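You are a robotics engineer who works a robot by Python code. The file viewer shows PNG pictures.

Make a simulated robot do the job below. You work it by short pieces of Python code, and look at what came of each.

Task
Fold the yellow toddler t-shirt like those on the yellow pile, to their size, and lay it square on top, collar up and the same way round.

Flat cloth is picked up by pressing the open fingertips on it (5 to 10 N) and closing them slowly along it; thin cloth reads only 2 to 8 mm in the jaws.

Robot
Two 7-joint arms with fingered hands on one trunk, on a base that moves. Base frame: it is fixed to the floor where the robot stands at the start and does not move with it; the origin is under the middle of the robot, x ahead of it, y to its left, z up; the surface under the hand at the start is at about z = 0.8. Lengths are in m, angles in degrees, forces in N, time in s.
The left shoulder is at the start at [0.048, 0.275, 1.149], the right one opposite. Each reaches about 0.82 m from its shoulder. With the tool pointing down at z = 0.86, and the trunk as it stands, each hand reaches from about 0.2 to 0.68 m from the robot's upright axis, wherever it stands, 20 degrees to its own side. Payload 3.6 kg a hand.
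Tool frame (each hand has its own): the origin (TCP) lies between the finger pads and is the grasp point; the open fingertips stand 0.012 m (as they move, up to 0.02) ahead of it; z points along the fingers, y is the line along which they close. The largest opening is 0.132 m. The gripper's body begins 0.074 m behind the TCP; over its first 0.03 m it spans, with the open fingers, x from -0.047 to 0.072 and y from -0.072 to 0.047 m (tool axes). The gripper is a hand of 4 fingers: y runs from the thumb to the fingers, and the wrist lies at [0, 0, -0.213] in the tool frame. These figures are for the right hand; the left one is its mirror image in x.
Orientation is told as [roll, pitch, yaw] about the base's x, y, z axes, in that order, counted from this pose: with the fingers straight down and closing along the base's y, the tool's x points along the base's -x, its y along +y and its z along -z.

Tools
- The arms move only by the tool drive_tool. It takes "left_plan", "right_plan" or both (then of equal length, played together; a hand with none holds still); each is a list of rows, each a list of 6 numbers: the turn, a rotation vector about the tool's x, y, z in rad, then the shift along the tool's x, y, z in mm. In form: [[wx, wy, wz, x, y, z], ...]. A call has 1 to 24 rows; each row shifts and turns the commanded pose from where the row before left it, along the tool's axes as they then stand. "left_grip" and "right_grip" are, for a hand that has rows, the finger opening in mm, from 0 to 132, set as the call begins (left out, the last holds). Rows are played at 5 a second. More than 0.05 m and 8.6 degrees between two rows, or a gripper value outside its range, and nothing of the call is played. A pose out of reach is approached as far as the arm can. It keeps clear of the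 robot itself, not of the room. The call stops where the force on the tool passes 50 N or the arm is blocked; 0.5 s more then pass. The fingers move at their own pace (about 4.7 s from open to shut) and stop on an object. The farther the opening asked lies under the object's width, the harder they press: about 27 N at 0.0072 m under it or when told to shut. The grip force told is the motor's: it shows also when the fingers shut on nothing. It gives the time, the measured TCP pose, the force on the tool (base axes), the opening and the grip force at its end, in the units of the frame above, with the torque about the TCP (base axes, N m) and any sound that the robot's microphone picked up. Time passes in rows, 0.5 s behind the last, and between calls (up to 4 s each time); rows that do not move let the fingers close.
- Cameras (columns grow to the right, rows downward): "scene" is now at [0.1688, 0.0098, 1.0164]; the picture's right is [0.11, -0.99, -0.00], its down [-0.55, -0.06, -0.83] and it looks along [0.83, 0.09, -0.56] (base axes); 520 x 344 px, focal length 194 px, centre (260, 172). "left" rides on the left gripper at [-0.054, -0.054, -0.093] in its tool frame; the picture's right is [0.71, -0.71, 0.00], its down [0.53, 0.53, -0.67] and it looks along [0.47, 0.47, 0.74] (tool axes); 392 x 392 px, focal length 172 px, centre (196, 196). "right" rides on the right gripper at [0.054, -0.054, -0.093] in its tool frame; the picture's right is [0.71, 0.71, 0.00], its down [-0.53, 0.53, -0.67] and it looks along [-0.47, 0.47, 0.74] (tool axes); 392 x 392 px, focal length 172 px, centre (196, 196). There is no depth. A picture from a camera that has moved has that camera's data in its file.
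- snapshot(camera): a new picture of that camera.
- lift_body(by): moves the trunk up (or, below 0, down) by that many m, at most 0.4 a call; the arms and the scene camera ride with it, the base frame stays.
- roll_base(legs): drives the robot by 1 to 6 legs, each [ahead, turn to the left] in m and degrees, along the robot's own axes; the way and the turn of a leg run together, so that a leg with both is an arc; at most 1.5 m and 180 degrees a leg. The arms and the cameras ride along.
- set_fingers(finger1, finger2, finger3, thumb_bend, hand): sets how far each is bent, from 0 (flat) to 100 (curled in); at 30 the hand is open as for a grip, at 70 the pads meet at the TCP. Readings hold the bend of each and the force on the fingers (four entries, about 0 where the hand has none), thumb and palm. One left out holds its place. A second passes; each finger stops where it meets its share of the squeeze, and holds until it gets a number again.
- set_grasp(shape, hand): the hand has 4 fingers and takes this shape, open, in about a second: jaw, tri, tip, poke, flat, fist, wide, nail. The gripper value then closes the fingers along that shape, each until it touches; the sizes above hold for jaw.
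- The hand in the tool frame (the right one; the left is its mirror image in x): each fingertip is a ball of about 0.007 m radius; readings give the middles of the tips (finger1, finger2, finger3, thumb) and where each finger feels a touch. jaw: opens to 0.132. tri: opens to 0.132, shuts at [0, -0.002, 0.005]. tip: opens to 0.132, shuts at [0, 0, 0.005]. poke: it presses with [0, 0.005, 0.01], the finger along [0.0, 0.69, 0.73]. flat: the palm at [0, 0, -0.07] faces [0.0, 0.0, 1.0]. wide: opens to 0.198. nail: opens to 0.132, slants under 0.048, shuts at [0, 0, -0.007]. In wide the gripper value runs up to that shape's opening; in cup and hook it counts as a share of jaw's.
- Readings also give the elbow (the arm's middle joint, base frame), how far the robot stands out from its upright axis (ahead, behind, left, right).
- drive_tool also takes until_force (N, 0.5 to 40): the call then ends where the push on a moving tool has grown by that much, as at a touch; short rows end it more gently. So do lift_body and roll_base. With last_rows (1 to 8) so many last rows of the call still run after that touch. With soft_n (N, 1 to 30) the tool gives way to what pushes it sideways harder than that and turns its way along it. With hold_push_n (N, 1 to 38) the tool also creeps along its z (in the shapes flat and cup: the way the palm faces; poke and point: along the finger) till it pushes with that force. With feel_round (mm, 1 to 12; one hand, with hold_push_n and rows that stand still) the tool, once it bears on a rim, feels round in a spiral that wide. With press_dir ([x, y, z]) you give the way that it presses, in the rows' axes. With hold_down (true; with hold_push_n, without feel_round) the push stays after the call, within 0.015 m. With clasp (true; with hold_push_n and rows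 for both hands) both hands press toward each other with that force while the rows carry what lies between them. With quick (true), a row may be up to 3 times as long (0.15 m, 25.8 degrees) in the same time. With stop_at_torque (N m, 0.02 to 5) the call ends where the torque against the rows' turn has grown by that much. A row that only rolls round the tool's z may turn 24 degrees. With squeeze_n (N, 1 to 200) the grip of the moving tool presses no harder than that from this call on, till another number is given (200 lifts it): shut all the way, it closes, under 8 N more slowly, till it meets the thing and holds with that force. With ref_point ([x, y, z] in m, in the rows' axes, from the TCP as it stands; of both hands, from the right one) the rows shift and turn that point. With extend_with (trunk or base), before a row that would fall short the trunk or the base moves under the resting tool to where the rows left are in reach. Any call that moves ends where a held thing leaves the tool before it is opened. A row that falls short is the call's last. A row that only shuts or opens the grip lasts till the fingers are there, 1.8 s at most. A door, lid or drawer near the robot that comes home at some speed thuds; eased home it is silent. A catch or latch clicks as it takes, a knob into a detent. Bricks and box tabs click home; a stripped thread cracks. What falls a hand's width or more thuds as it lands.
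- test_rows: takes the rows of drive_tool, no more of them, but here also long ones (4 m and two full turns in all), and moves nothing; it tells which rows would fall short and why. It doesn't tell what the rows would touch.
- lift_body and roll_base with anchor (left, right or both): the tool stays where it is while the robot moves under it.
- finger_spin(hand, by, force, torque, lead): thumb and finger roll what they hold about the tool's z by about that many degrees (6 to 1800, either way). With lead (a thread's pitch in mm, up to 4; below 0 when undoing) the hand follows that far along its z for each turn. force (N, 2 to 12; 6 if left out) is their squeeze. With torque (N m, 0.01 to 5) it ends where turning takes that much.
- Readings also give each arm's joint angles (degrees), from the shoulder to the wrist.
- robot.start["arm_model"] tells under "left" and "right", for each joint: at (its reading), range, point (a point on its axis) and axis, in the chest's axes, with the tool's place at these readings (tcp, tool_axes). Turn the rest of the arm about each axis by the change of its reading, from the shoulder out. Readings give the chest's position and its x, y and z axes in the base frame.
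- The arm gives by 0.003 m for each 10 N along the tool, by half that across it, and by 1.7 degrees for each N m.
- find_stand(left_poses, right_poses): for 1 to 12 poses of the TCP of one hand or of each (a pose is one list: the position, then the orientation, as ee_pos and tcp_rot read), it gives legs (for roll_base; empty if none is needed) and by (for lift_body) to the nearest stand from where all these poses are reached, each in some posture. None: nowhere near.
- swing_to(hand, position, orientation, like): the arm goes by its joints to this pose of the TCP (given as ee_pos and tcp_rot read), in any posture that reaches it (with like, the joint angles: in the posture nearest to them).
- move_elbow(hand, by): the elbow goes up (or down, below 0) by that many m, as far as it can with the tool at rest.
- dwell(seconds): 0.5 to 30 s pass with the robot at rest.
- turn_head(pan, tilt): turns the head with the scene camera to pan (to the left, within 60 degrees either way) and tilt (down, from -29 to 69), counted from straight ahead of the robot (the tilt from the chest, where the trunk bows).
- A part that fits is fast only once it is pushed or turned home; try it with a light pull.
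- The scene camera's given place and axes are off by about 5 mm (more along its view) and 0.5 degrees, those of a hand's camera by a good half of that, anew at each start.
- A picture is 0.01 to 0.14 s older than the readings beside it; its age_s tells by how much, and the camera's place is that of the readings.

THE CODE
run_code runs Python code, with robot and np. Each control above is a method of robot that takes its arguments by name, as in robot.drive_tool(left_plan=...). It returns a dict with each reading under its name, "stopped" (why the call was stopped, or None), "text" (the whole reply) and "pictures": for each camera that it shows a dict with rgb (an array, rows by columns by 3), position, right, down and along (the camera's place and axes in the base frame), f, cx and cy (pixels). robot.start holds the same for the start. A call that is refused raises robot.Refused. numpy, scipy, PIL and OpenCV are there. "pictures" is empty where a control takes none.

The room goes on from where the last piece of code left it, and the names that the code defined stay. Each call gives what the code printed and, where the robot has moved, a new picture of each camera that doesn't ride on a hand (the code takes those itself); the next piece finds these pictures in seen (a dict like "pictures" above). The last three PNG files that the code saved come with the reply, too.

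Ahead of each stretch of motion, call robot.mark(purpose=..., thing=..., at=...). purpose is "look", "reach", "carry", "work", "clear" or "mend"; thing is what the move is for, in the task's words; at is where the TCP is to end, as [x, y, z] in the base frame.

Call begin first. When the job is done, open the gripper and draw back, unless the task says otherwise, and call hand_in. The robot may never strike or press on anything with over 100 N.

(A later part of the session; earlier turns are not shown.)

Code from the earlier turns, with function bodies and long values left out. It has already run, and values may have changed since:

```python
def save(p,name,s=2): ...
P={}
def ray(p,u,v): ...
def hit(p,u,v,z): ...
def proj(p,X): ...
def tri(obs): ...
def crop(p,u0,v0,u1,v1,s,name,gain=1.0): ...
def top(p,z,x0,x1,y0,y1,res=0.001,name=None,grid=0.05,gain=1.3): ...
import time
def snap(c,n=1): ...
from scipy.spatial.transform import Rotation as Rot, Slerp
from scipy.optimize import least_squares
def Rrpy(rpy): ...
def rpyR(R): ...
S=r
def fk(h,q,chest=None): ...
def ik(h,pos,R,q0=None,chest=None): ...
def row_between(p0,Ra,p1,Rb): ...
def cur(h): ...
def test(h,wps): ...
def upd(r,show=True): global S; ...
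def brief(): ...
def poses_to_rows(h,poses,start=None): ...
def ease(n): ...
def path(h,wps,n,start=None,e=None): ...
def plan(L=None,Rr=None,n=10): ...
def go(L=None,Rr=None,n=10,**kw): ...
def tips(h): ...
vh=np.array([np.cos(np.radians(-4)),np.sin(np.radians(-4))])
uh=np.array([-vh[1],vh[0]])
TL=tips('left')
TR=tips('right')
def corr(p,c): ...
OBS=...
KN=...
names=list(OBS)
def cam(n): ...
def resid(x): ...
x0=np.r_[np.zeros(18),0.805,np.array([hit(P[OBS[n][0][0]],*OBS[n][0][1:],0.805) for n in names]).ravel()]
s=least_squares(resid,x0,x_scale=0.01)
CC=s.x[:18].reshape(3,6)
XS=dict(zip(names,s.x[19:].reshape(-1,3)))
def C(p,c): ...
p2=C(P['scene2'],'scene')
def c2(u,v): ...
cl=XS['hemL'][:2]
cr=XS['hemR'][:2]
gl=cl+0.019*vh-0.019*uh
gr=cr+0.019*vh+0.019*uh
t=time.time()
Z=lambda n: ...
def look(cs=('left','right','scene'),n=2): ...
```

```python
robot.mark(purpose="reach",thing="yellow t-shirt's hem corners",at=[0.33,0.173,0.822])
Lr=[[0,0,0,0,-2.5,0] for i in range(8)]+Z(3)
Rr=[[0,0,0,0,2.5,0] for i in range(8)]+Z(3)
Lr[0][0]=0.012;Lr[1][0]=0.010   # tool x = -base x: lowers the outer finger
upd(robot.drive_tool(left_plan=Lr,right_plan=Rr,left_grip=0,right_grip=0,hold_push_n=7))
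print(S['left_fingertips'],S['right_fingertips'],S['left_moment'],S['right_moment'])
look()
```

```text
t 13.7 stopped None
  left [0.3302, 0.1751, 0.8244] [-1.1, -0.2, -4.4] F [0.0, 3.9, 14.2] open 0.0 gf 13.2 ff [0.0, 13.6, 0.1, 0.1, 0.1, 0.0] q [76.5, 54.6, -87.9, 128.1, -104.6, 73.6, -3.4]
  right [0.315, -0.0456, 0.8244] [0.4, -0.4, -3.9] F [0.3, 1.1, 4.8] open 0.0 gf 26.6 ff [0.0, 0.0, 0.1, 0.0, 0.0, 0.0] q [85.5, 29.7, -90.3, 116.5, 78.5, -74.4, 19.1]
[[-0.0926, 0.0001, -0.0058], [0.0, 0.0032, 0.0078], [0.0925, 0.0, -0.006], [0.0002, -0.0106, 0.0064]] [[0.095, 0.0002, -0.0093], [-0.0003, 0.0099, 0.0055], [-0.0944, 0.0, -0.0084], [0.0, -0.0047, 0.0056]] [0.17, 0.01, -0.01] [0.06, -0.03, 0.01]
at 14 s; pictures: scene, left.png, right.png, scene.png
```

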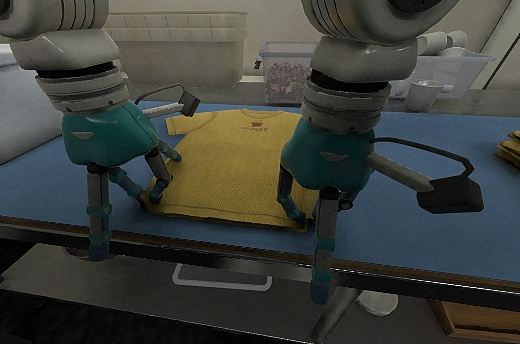

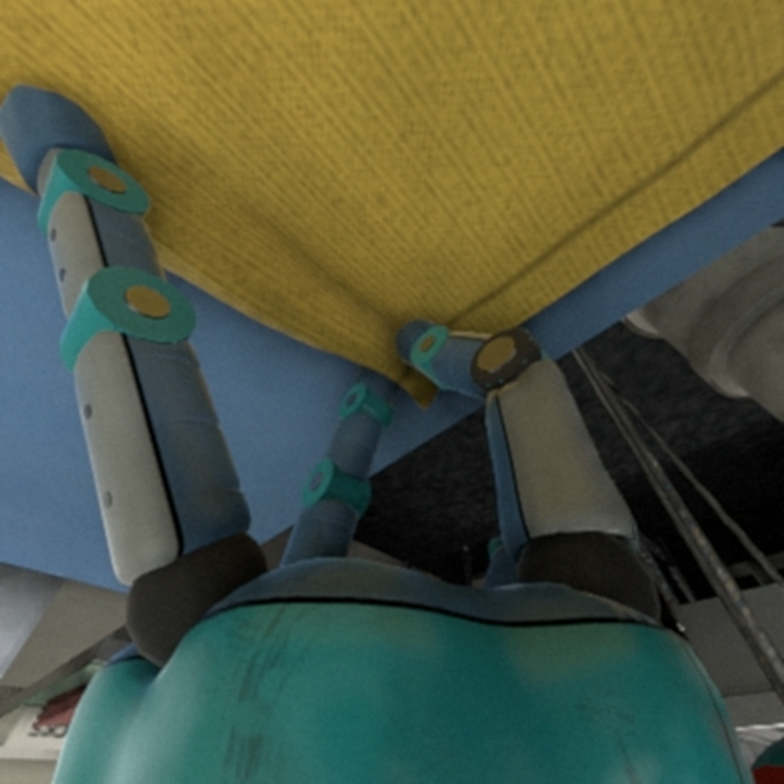

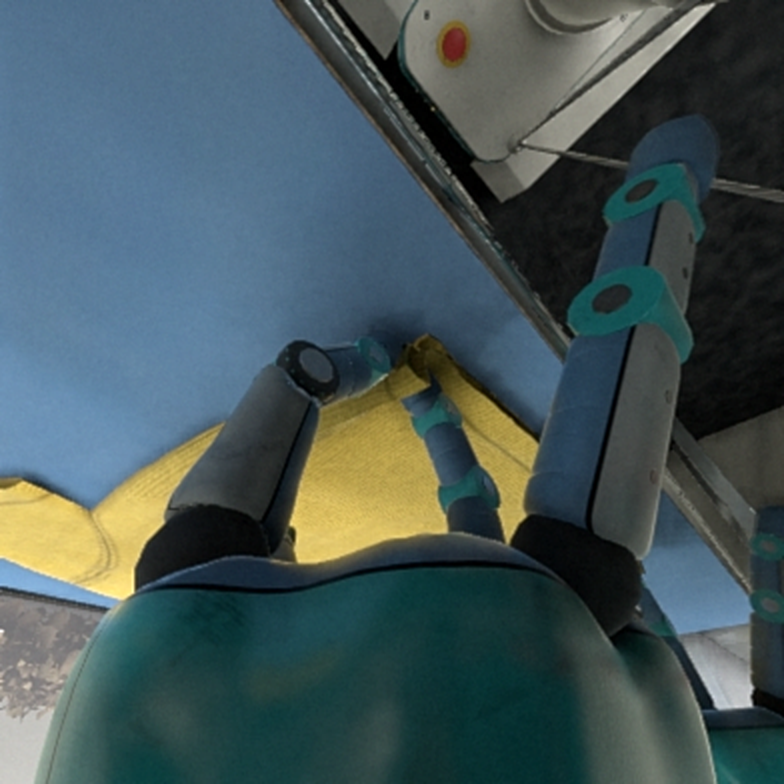

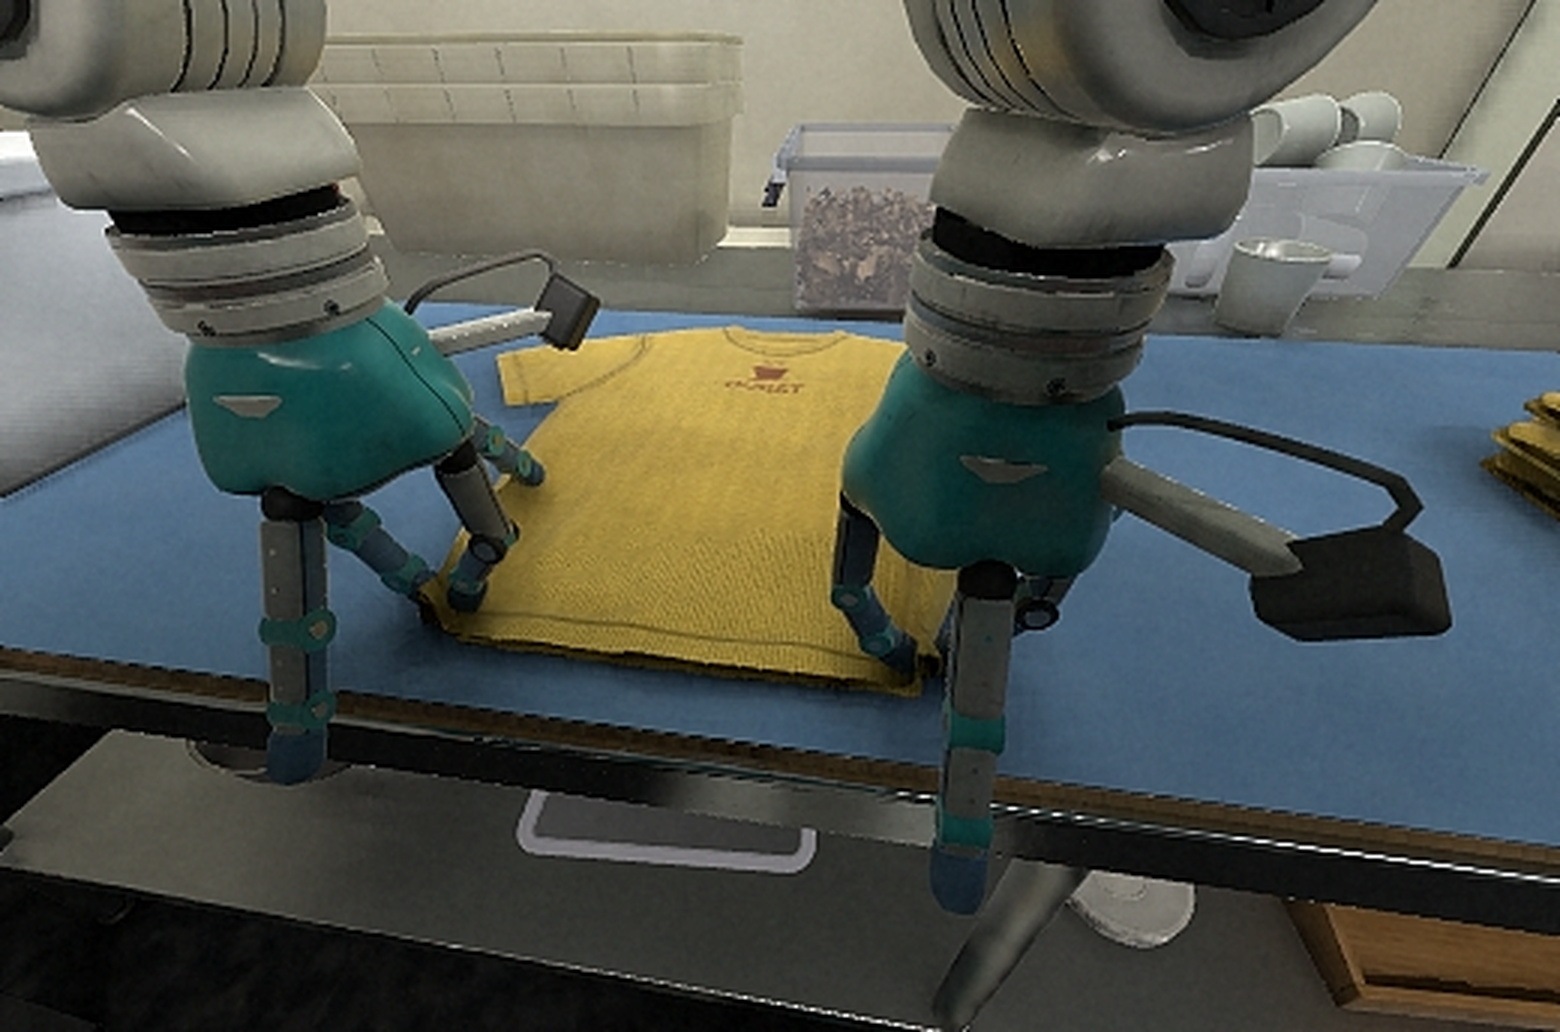

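```python
robot.mark(purpose="work",thing="yellow t-shirt (turn it face down)",at=[0.335,0.175,0.96])
go([[0.338,0.176,0.96,0,0,-4]],[[0.3225,-0.048,0.96,0,0,-4]],8)
print(S['left_fingertips'],S['right_fingertips'])
look()
```

```text
t 16.4 stopped None
  left [0.3382, 0.1752, 0.955] [-0.3, 0.1, -3.8] F [0.3, -0.6, -0.2] open 0.0 gf 27.0 ff [0.0, 0.1, 0.1, 0.0, 0.1, 0.1] q [90.5, 61.0, -77.0, 130.1, -82.2, 82.4, -6.5]
  right [0.3237, -0.0486, 0.9572] [-0.1, 0.3, -4.0] F [0.1, 0.4, -0.2] open 0.0 gf 27.0 ff [0.1, 0.0, 0.0, 0.0, 0.0, 0.0] q [96.8, 36.3, -76.9, 118.4, 98.0, -83.9, 15.3]
[[-0.0752, 0.0, 0.0042], [-0.0001, 0.0038, 0.0073], [0.0825, -0.0006, 0.0016], [-0.0009, -0.0073, 0.0045]] [[0.0756, -0.0003, 0.0037], [0.0005, 0.0089, 0.005], [-0.0747, 0.0004, 0.0036], [0.0, -0.0047, 0.0056]]
at 17 s; pictures: scene, left.png, right.png, scene.png
```

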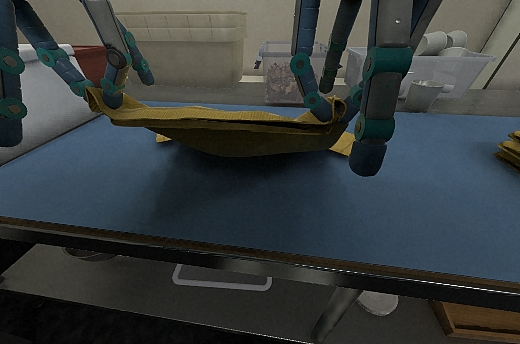

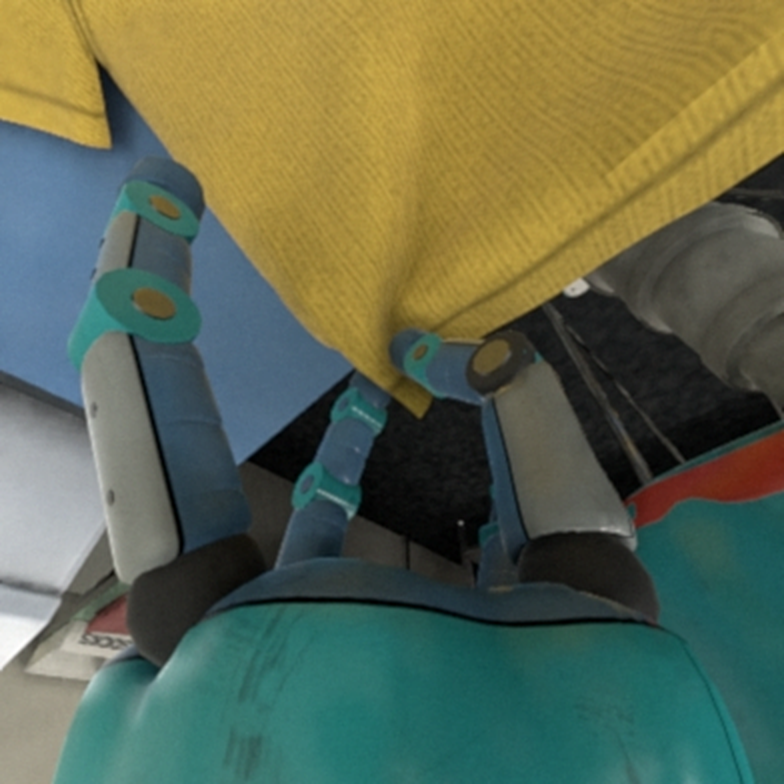

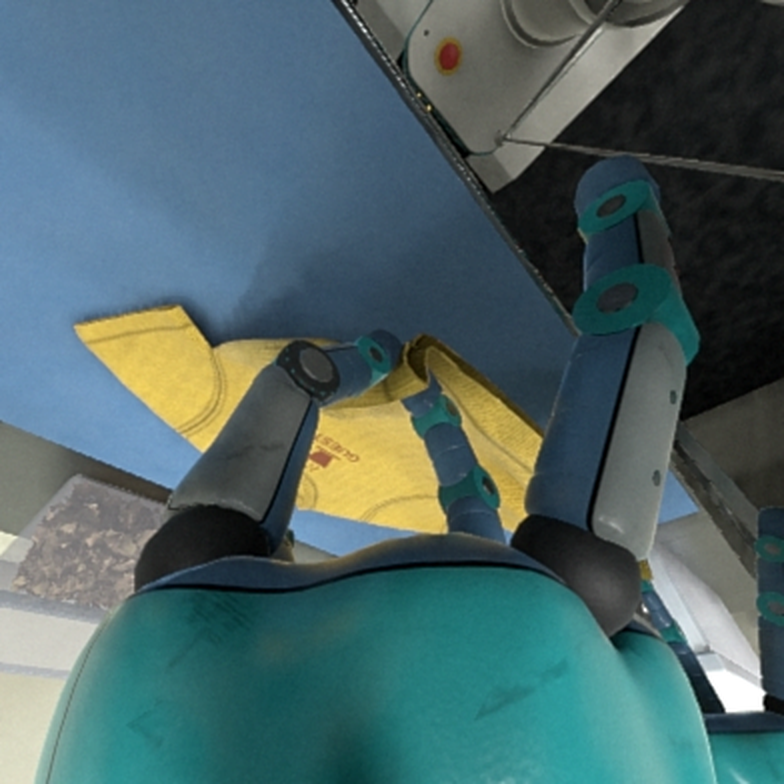

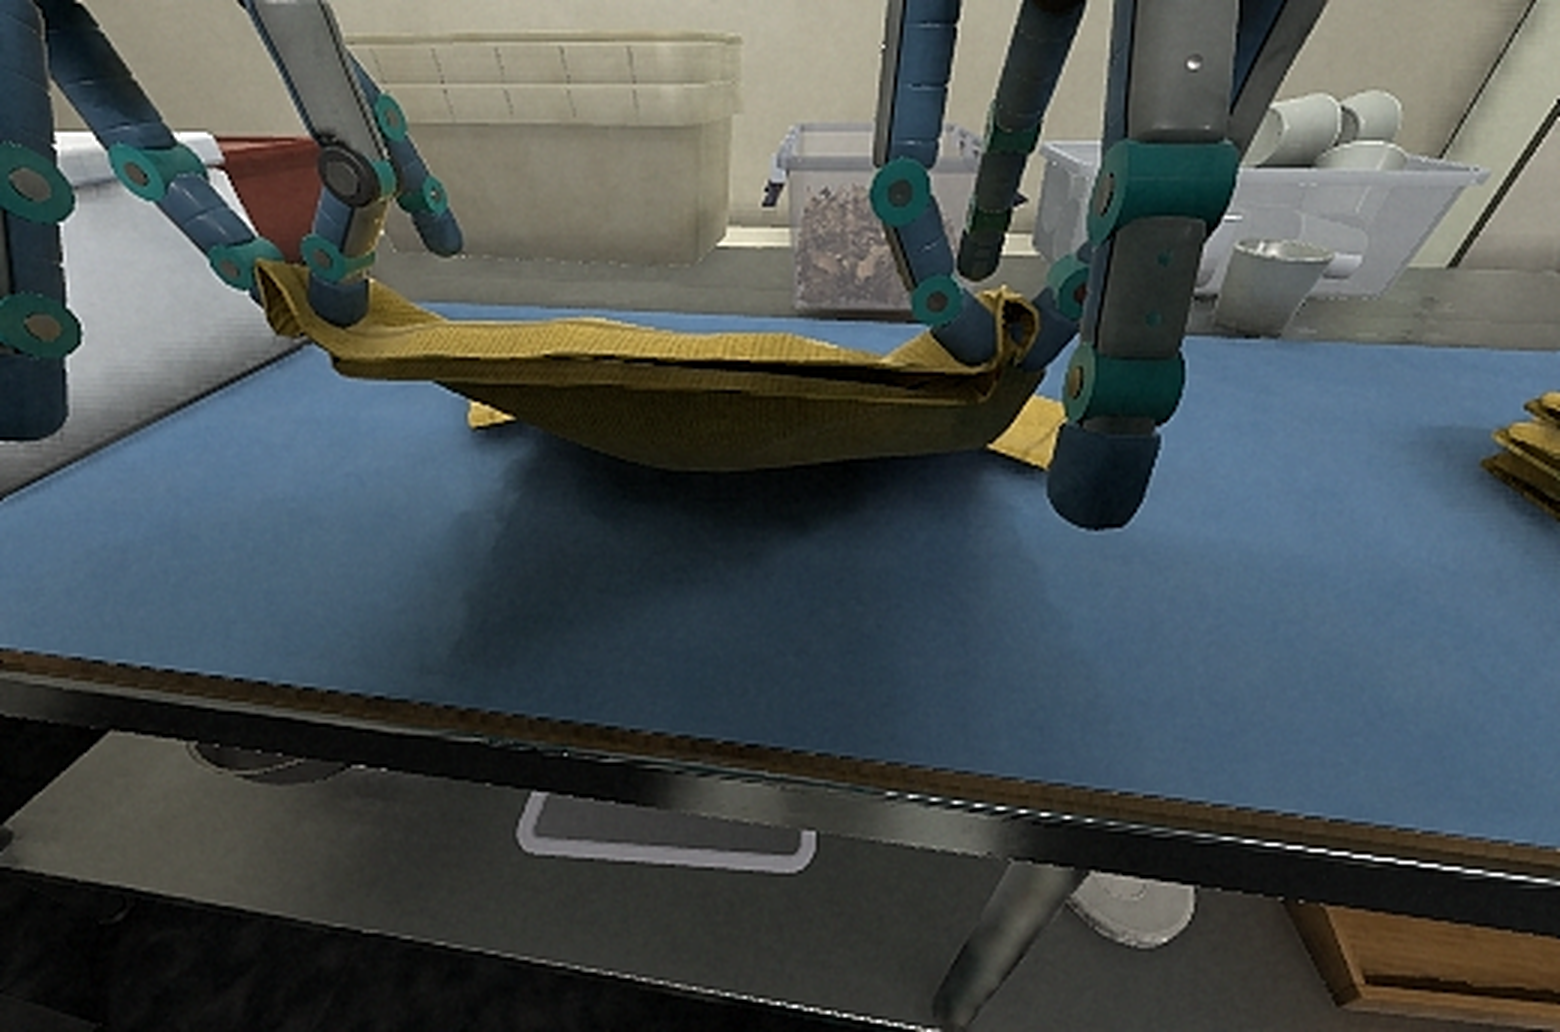

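```python
robot.mark(purpose="work",thing="yellow t-shirt (turn it face down)",at=[0.31,0.114,1.22])
k=plan([[0.335,0.160,1.10,0,3,-3],[0.31,0.114,1.22,0,8,0]],[[0.324,-0.066,1.10,0,3,-3],[0.31,-0.114,1.22,0,8,0]],14)
tt=robot.test_rows(**k)['text'];print(tt)
if 'short' not in tt:
    upd(robot.drive_tool(**k))
    print(S['left_fingertips'],S['right_fingertips'])
    look()
```

```text
every row is in reach
left fingertips at the last pose, as now bent (base frame): [[0.384, 0.114, 1.205], [0.309, 0.118, 1.213], [0.229, 0.114, 1.23], [0.31, 0.106, 1.215]]
right fingertips at the last pose, as now bent (base frame): [[0.233, -0.114, 1.226], [0.308, -0.105, 1.215], [0.382, -0.114, 1.205], [0.308, -0.118, 1.214]]
t 20.0 stopped None
  left [0.3104, 0.1136, 1.2195] [0.1, 8.1, 0.0] F [-0.2, -0.6, -0.4] open 0.0 gf 26.3 ff [0.0, 0.1, 0.1, 0.0, 0.0, 0.0] q [122.5, 52.8, -68.0, 99.3, -42.5, 105.8, -6.8]
  right [0.3087, -0.1138, 1.2198] [0.0, 8.0, -0.3] F [0.1, 0.4, -0.5] open 0.0 gf 26.8 ff [0.0, 0.0, 0.0, 0.0, 0.0, 0.1] q [118.1, 51.1, -61.3, 99.5, 135.2, -108.8, -2.8]
[[-0.0752, 0.0, 0.0042], [-0.0001, 0.0038, 0.0073], [0.0831, 0.0005, 0.001], [-0.0009, -0.0073, 0.0045]] [[0.0756, -0.0003, 0.0037], [0.0005, 0.0089, 0.005], [-0.0747, 0.0004, 0.0036], [0.0, -0.0047, 0.0056]]
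at 21 s; pictures: scene, left.png, right.png, scene.png
```

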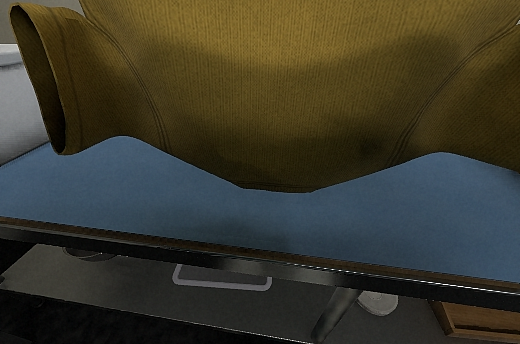

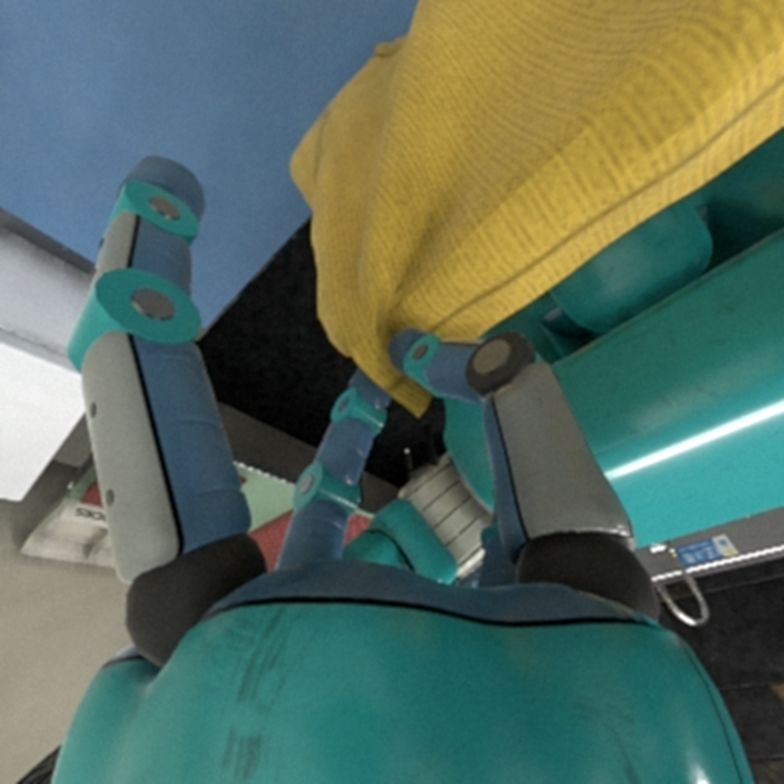

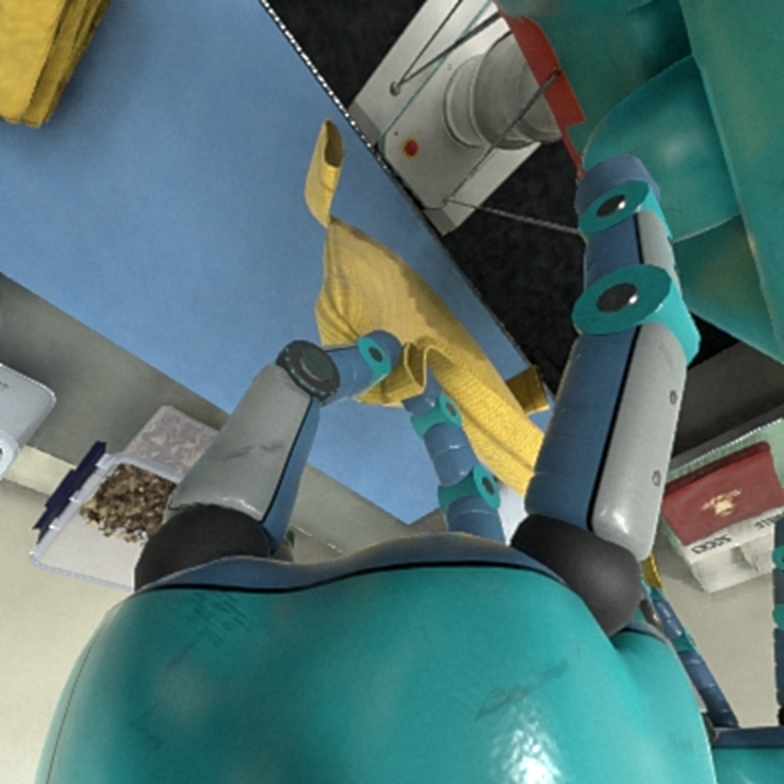

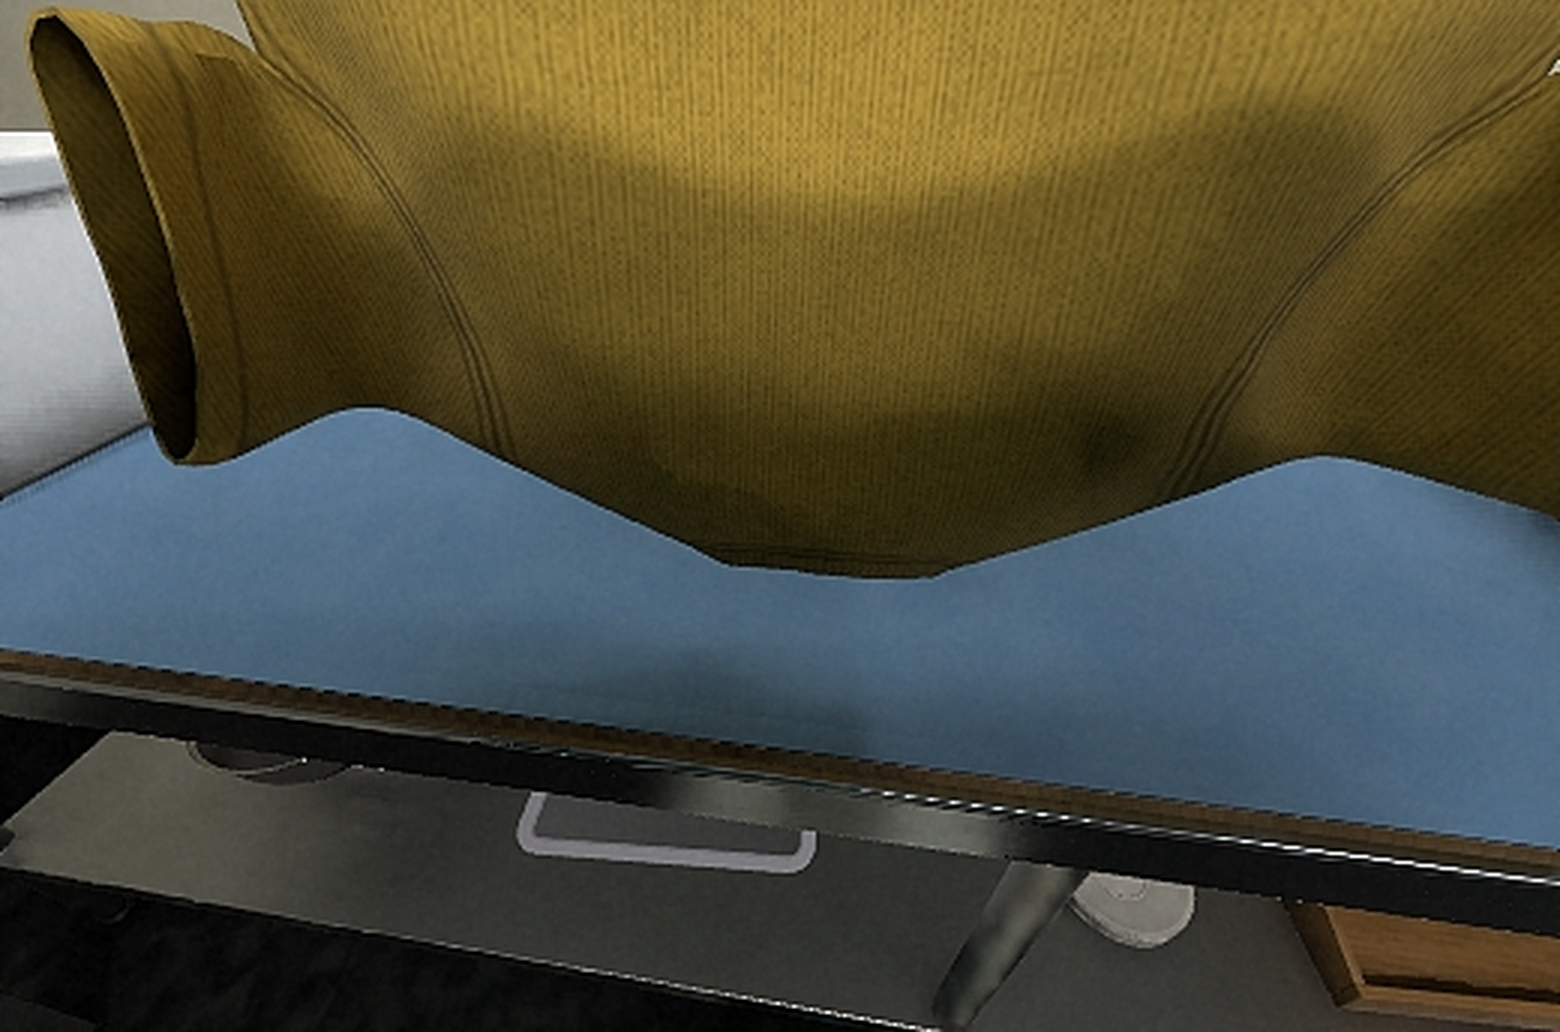

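```python
for z in (0.84,0.85,0.86,0.87): print(hit(P['scenec'],830/3,575/3,z).round(3))
robot.mark(purpose="work",thing="yellow t-shirt (turn it face down)",at=[0.36,0.114,1.135])
W=[[0.272,1.195,8],[0.285,1.165,8],[0.36,1.135,8]]
k=plan([[x,0.115,z,0,p,0] for x,z,p in W],[[x,-0.115,z,0,p,0] for x,z,p in W],13)
tt=robot.test_rows(**k)['text'];print(tt)
if 'short' not in tt:
    upd(robot.drive_tool(**k))
    look()
```

```text
[ 0.34  -0.002  0.84 ]
[ 0.329 -0.001  0.85 ]
[ 0.319 -0.001  0.86 ]
[ 0.309 -0.     0.87 ]
every row is in reach
left fingertips at the last pose, as now bent (base frame): [[0.434, 0.115, 1.121], [0.359, 0.119, 1.128], [0.278, 0.115, 1.146], [0.359, 0.107, 1.13]]
right fingertips at the last pose, as now bent (base frame): [[0.284, -0.115, 1.142], [0.359, -0.106, 1.13], [0.434, -0.115, 1.121], [0.359, -0.119, 1.129]]
t 24.0 stopped None
  left [0.3601, 0.1155, 1.1347] [0.1, 8.1, 0.0] F [-0.4, -0.8, -0.1] open 0.0 gf 26.8 ff [0.0, 0.1, 0.0, 0.1, 0.1, 0.1] q [113.1, 51.5, -72.8, 101.7, -53.0, 98.7, -11.9]
  right [0.3609, -0.1148, 1.1349] [-0.2, 7.9, 0.1] F [0.1, 0.8, -0.5] open 0.0 gf 26.8 ff [0.0, 0.0, 0.1, 0.0, 0.0, 0.0] q [108.2, 49.8, -65.9, 101.6, 123.8, -102.8, -9.0]
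at 25 s; pictures: scene, left.png, right.png, scene.png
```

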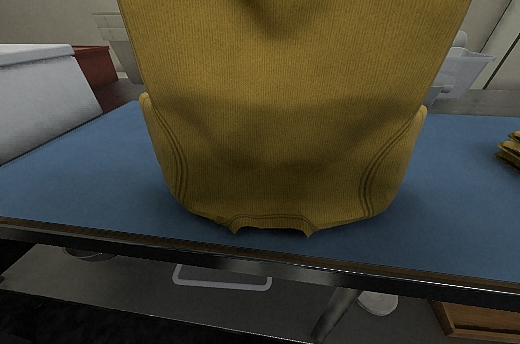

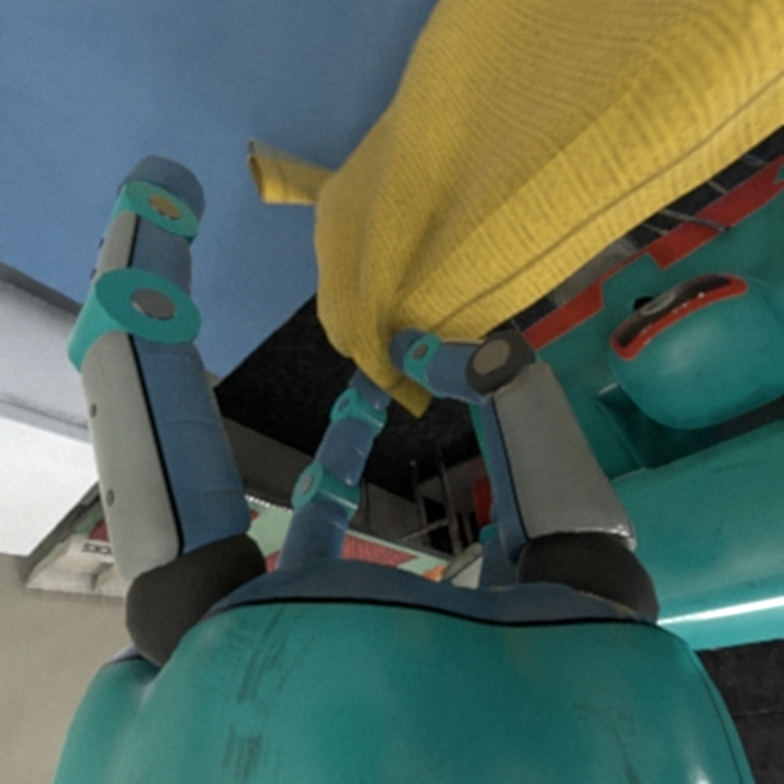

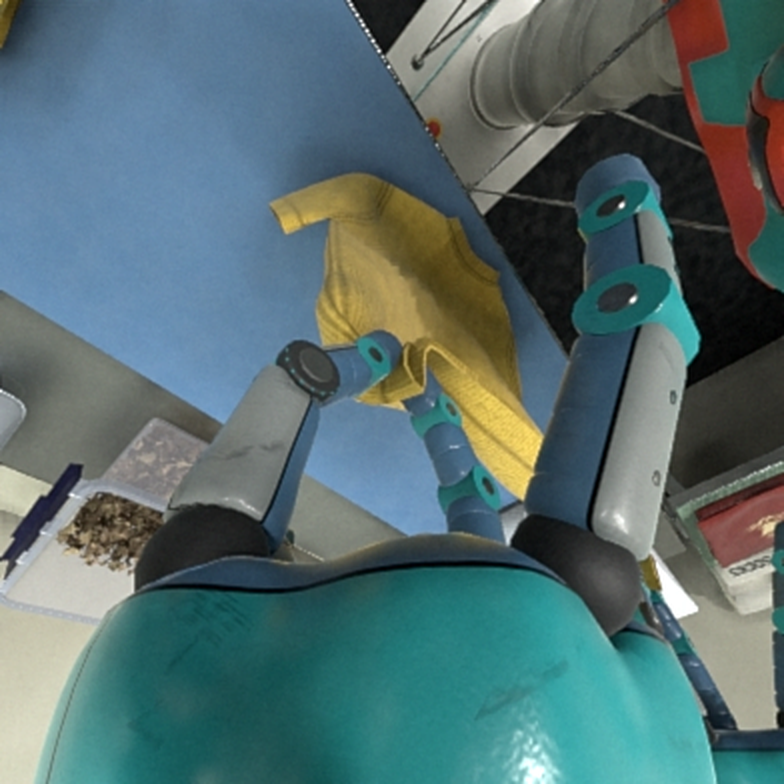

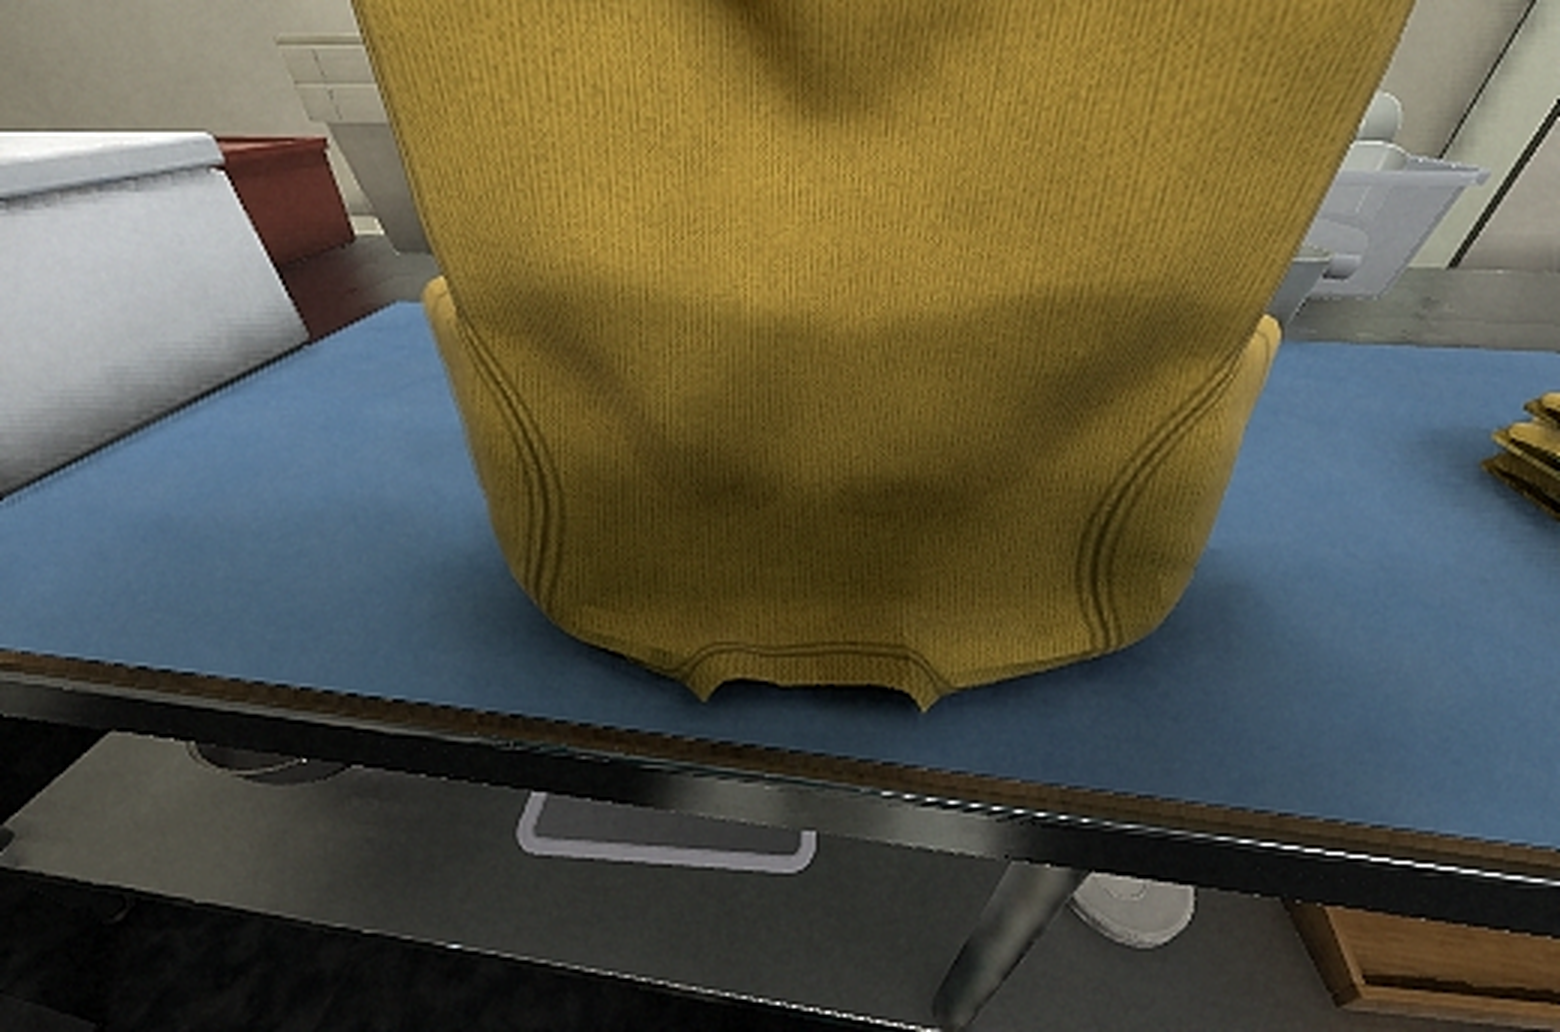

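```python
print('collar',hit(P['scenec'],705/3,702/3,0.813).round(3),hit(P['scenec'],924/3,712/3,0.813).round(3))
print(hit(P['rightc'],456/2,218/2,0.813).round(3),hit(P['rightc'],500/2,272/2,0.813).round(3))
for z in (0.82,0.85,0.88,0.91):
    print(z,'R cuff',hit(P['rightc'],271/2,203/2,z).round(3),hit(P['rightc'],287/2,235/2,z).round(3),'R sh',hit(P['rightc'],360/2,174/2,z).round(3),'armpit',hit(P['rightc'],330/2,220/2,z).round(3))
    print('    L cuff',hit(P['leftc'],250/2,141/2,z).round(3),hit(P['leftc'],264/2,201/2,z).round(3),'armpit',hit(P['leftc'],317/2,205/2,z).round(3))
crop(P['rightc'],110,60,290,240,6,'a.png',1.3)
crop(P['leftc'],100,20,260,180,6,'b.png',1.3)
```

```text
collar [0.291 0.047 0.813] [ 0.292 -0.04   0.813]
[ 0.288 -0.037  0.813] [0.287 0.052 0.813]
0.82 R cuff [ 0.419 -0.191  0.82 ] [ 0.433 -0.161  0.82 ] R sh [ 0.334 -0.143  0.82 ] armpit [ 0.389 -0.137  0.82 ]
    L cuff [0.434 0.184 0.82 ] [0.398 0.221 0.82 ] armpit [0.356 0.187 0.82 ]
0.85 R cuff [ 0.412 -0.189  0.85 ] [ 0.425 -0.161  0.85 ] R sh [ 0.333 -0.145  0.85 ] armpit [ 0.384 -0.139  0.85 ]
    L cuff [0.433 0.175 0.85 ] [0.4   0.209 0.85 ] armpit [0.362 0.178 0.85 ]
0.88 R cuff [ 0.405 -0.187  0.88 ] [ 0.417 -0.162  0.88 ] R sh [ 0.332 -0.146  0.88 ] armpit [ 0.379 -0.141  0.88 ]
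    L cuff [0.433 0.166 0.88 ] [0.402 0.197 0.88 ] armpit [0.367 0.168 0.88 ]
0.91 R cuff [ 0.398 -0.186  0.91 ] [ 0.409 -0.162  0.91 ] R sh [ 0.331 -0.148  0.91 ] armpit [ 0.374 -0.143  0.91 ]
    L cuff [0.432 0.157 0.91 ] [0.404 0.185 0.91 ] armpit [0.372 0.159 0.91 ]
at 25 s; pictures: a.png, b.png
```

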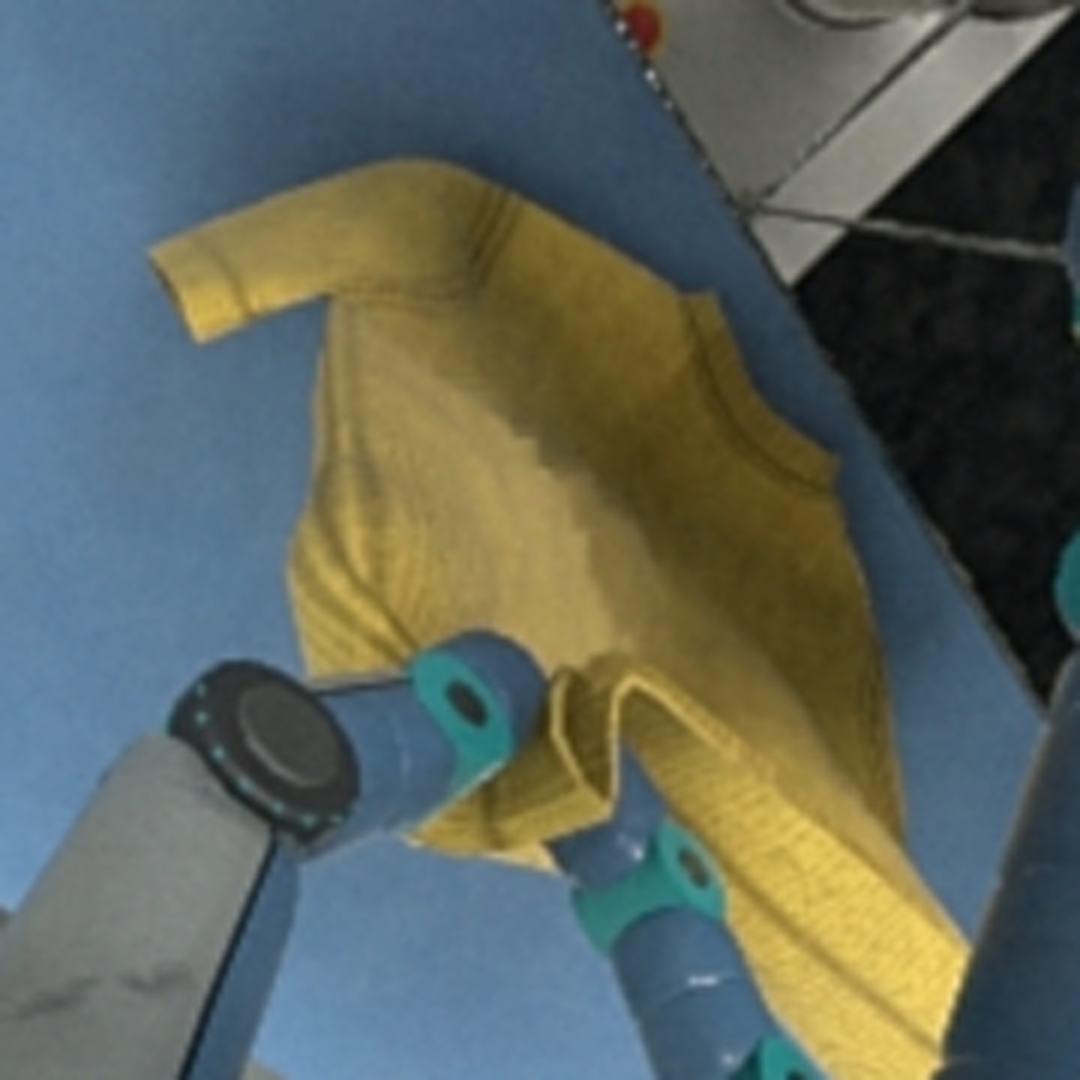

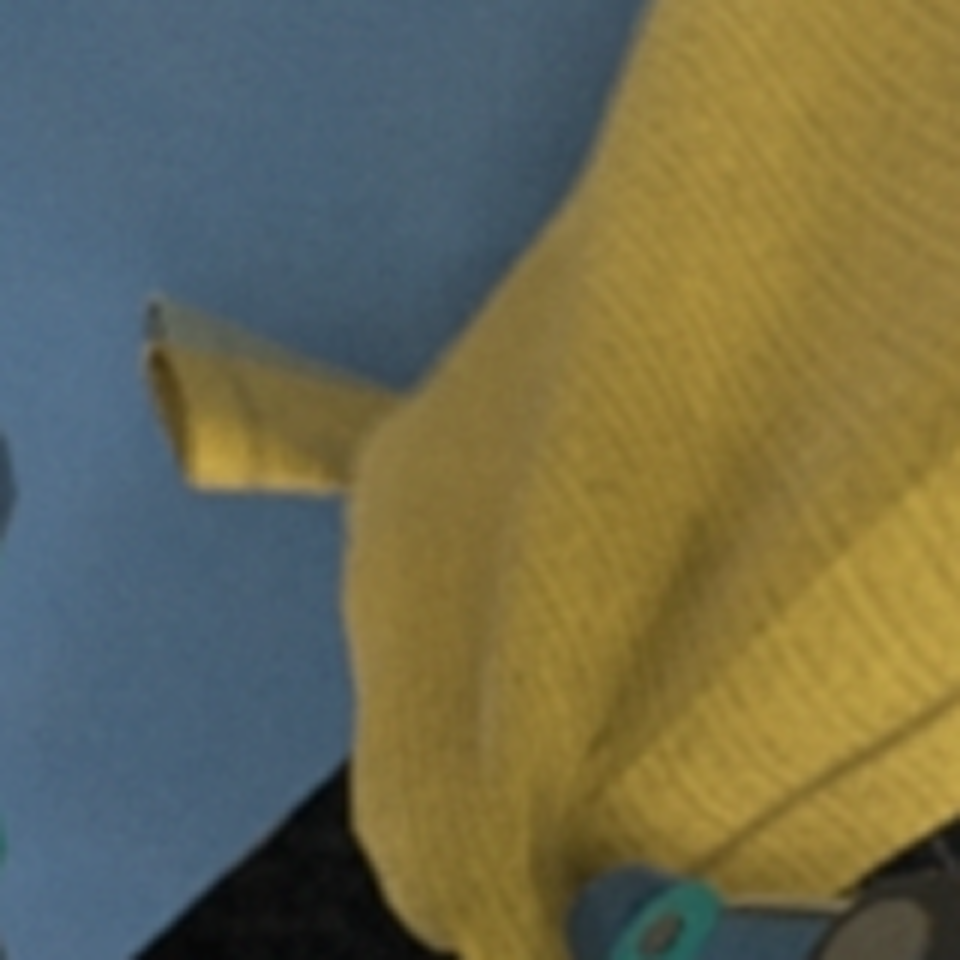

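```python
robot.mark(purpose="work",thing="yellow t-shirt (turn it face down)",at=[0.52,0.115,1.01])
W=[[0.45,1.08,8],[0.52,1.01,8]]
k=plan([[x,0.116,z,0,p,0] for x,z,p in W],[[x,-0.116,z,0,p,0] for x,z,p in W],10)
upd(robot.drive_tool(**k))
look()
```

```text
t 27.7 stopped None
  left [0.5208, 0.115, 1.0107] [0.2, 8.0, -0.1] F [0.2, -0.8, -0.7] open 0.0 gf 27.0 ff [0.0, 0.1, 0.0, 0.1, 0.0, 0.0] q [100.4, 35.5, -80.9, 67.6, -70.0, 95.3, -37.5]
  right [0.5199, -0.116, 1.0099] [0.2, 8.1, 0.2] F [0.0, 0.4, -0.2] open 0.0 gf 27.0 ff [0.0, 0.0, 0.1, 0.0, 0.1, 0.0] q [97.3, 35.1, -75.1, 67.9, 105.7, -98.3, -36.5]
at 28 s; pictures: scene, left.png, right.png, scene.png
```

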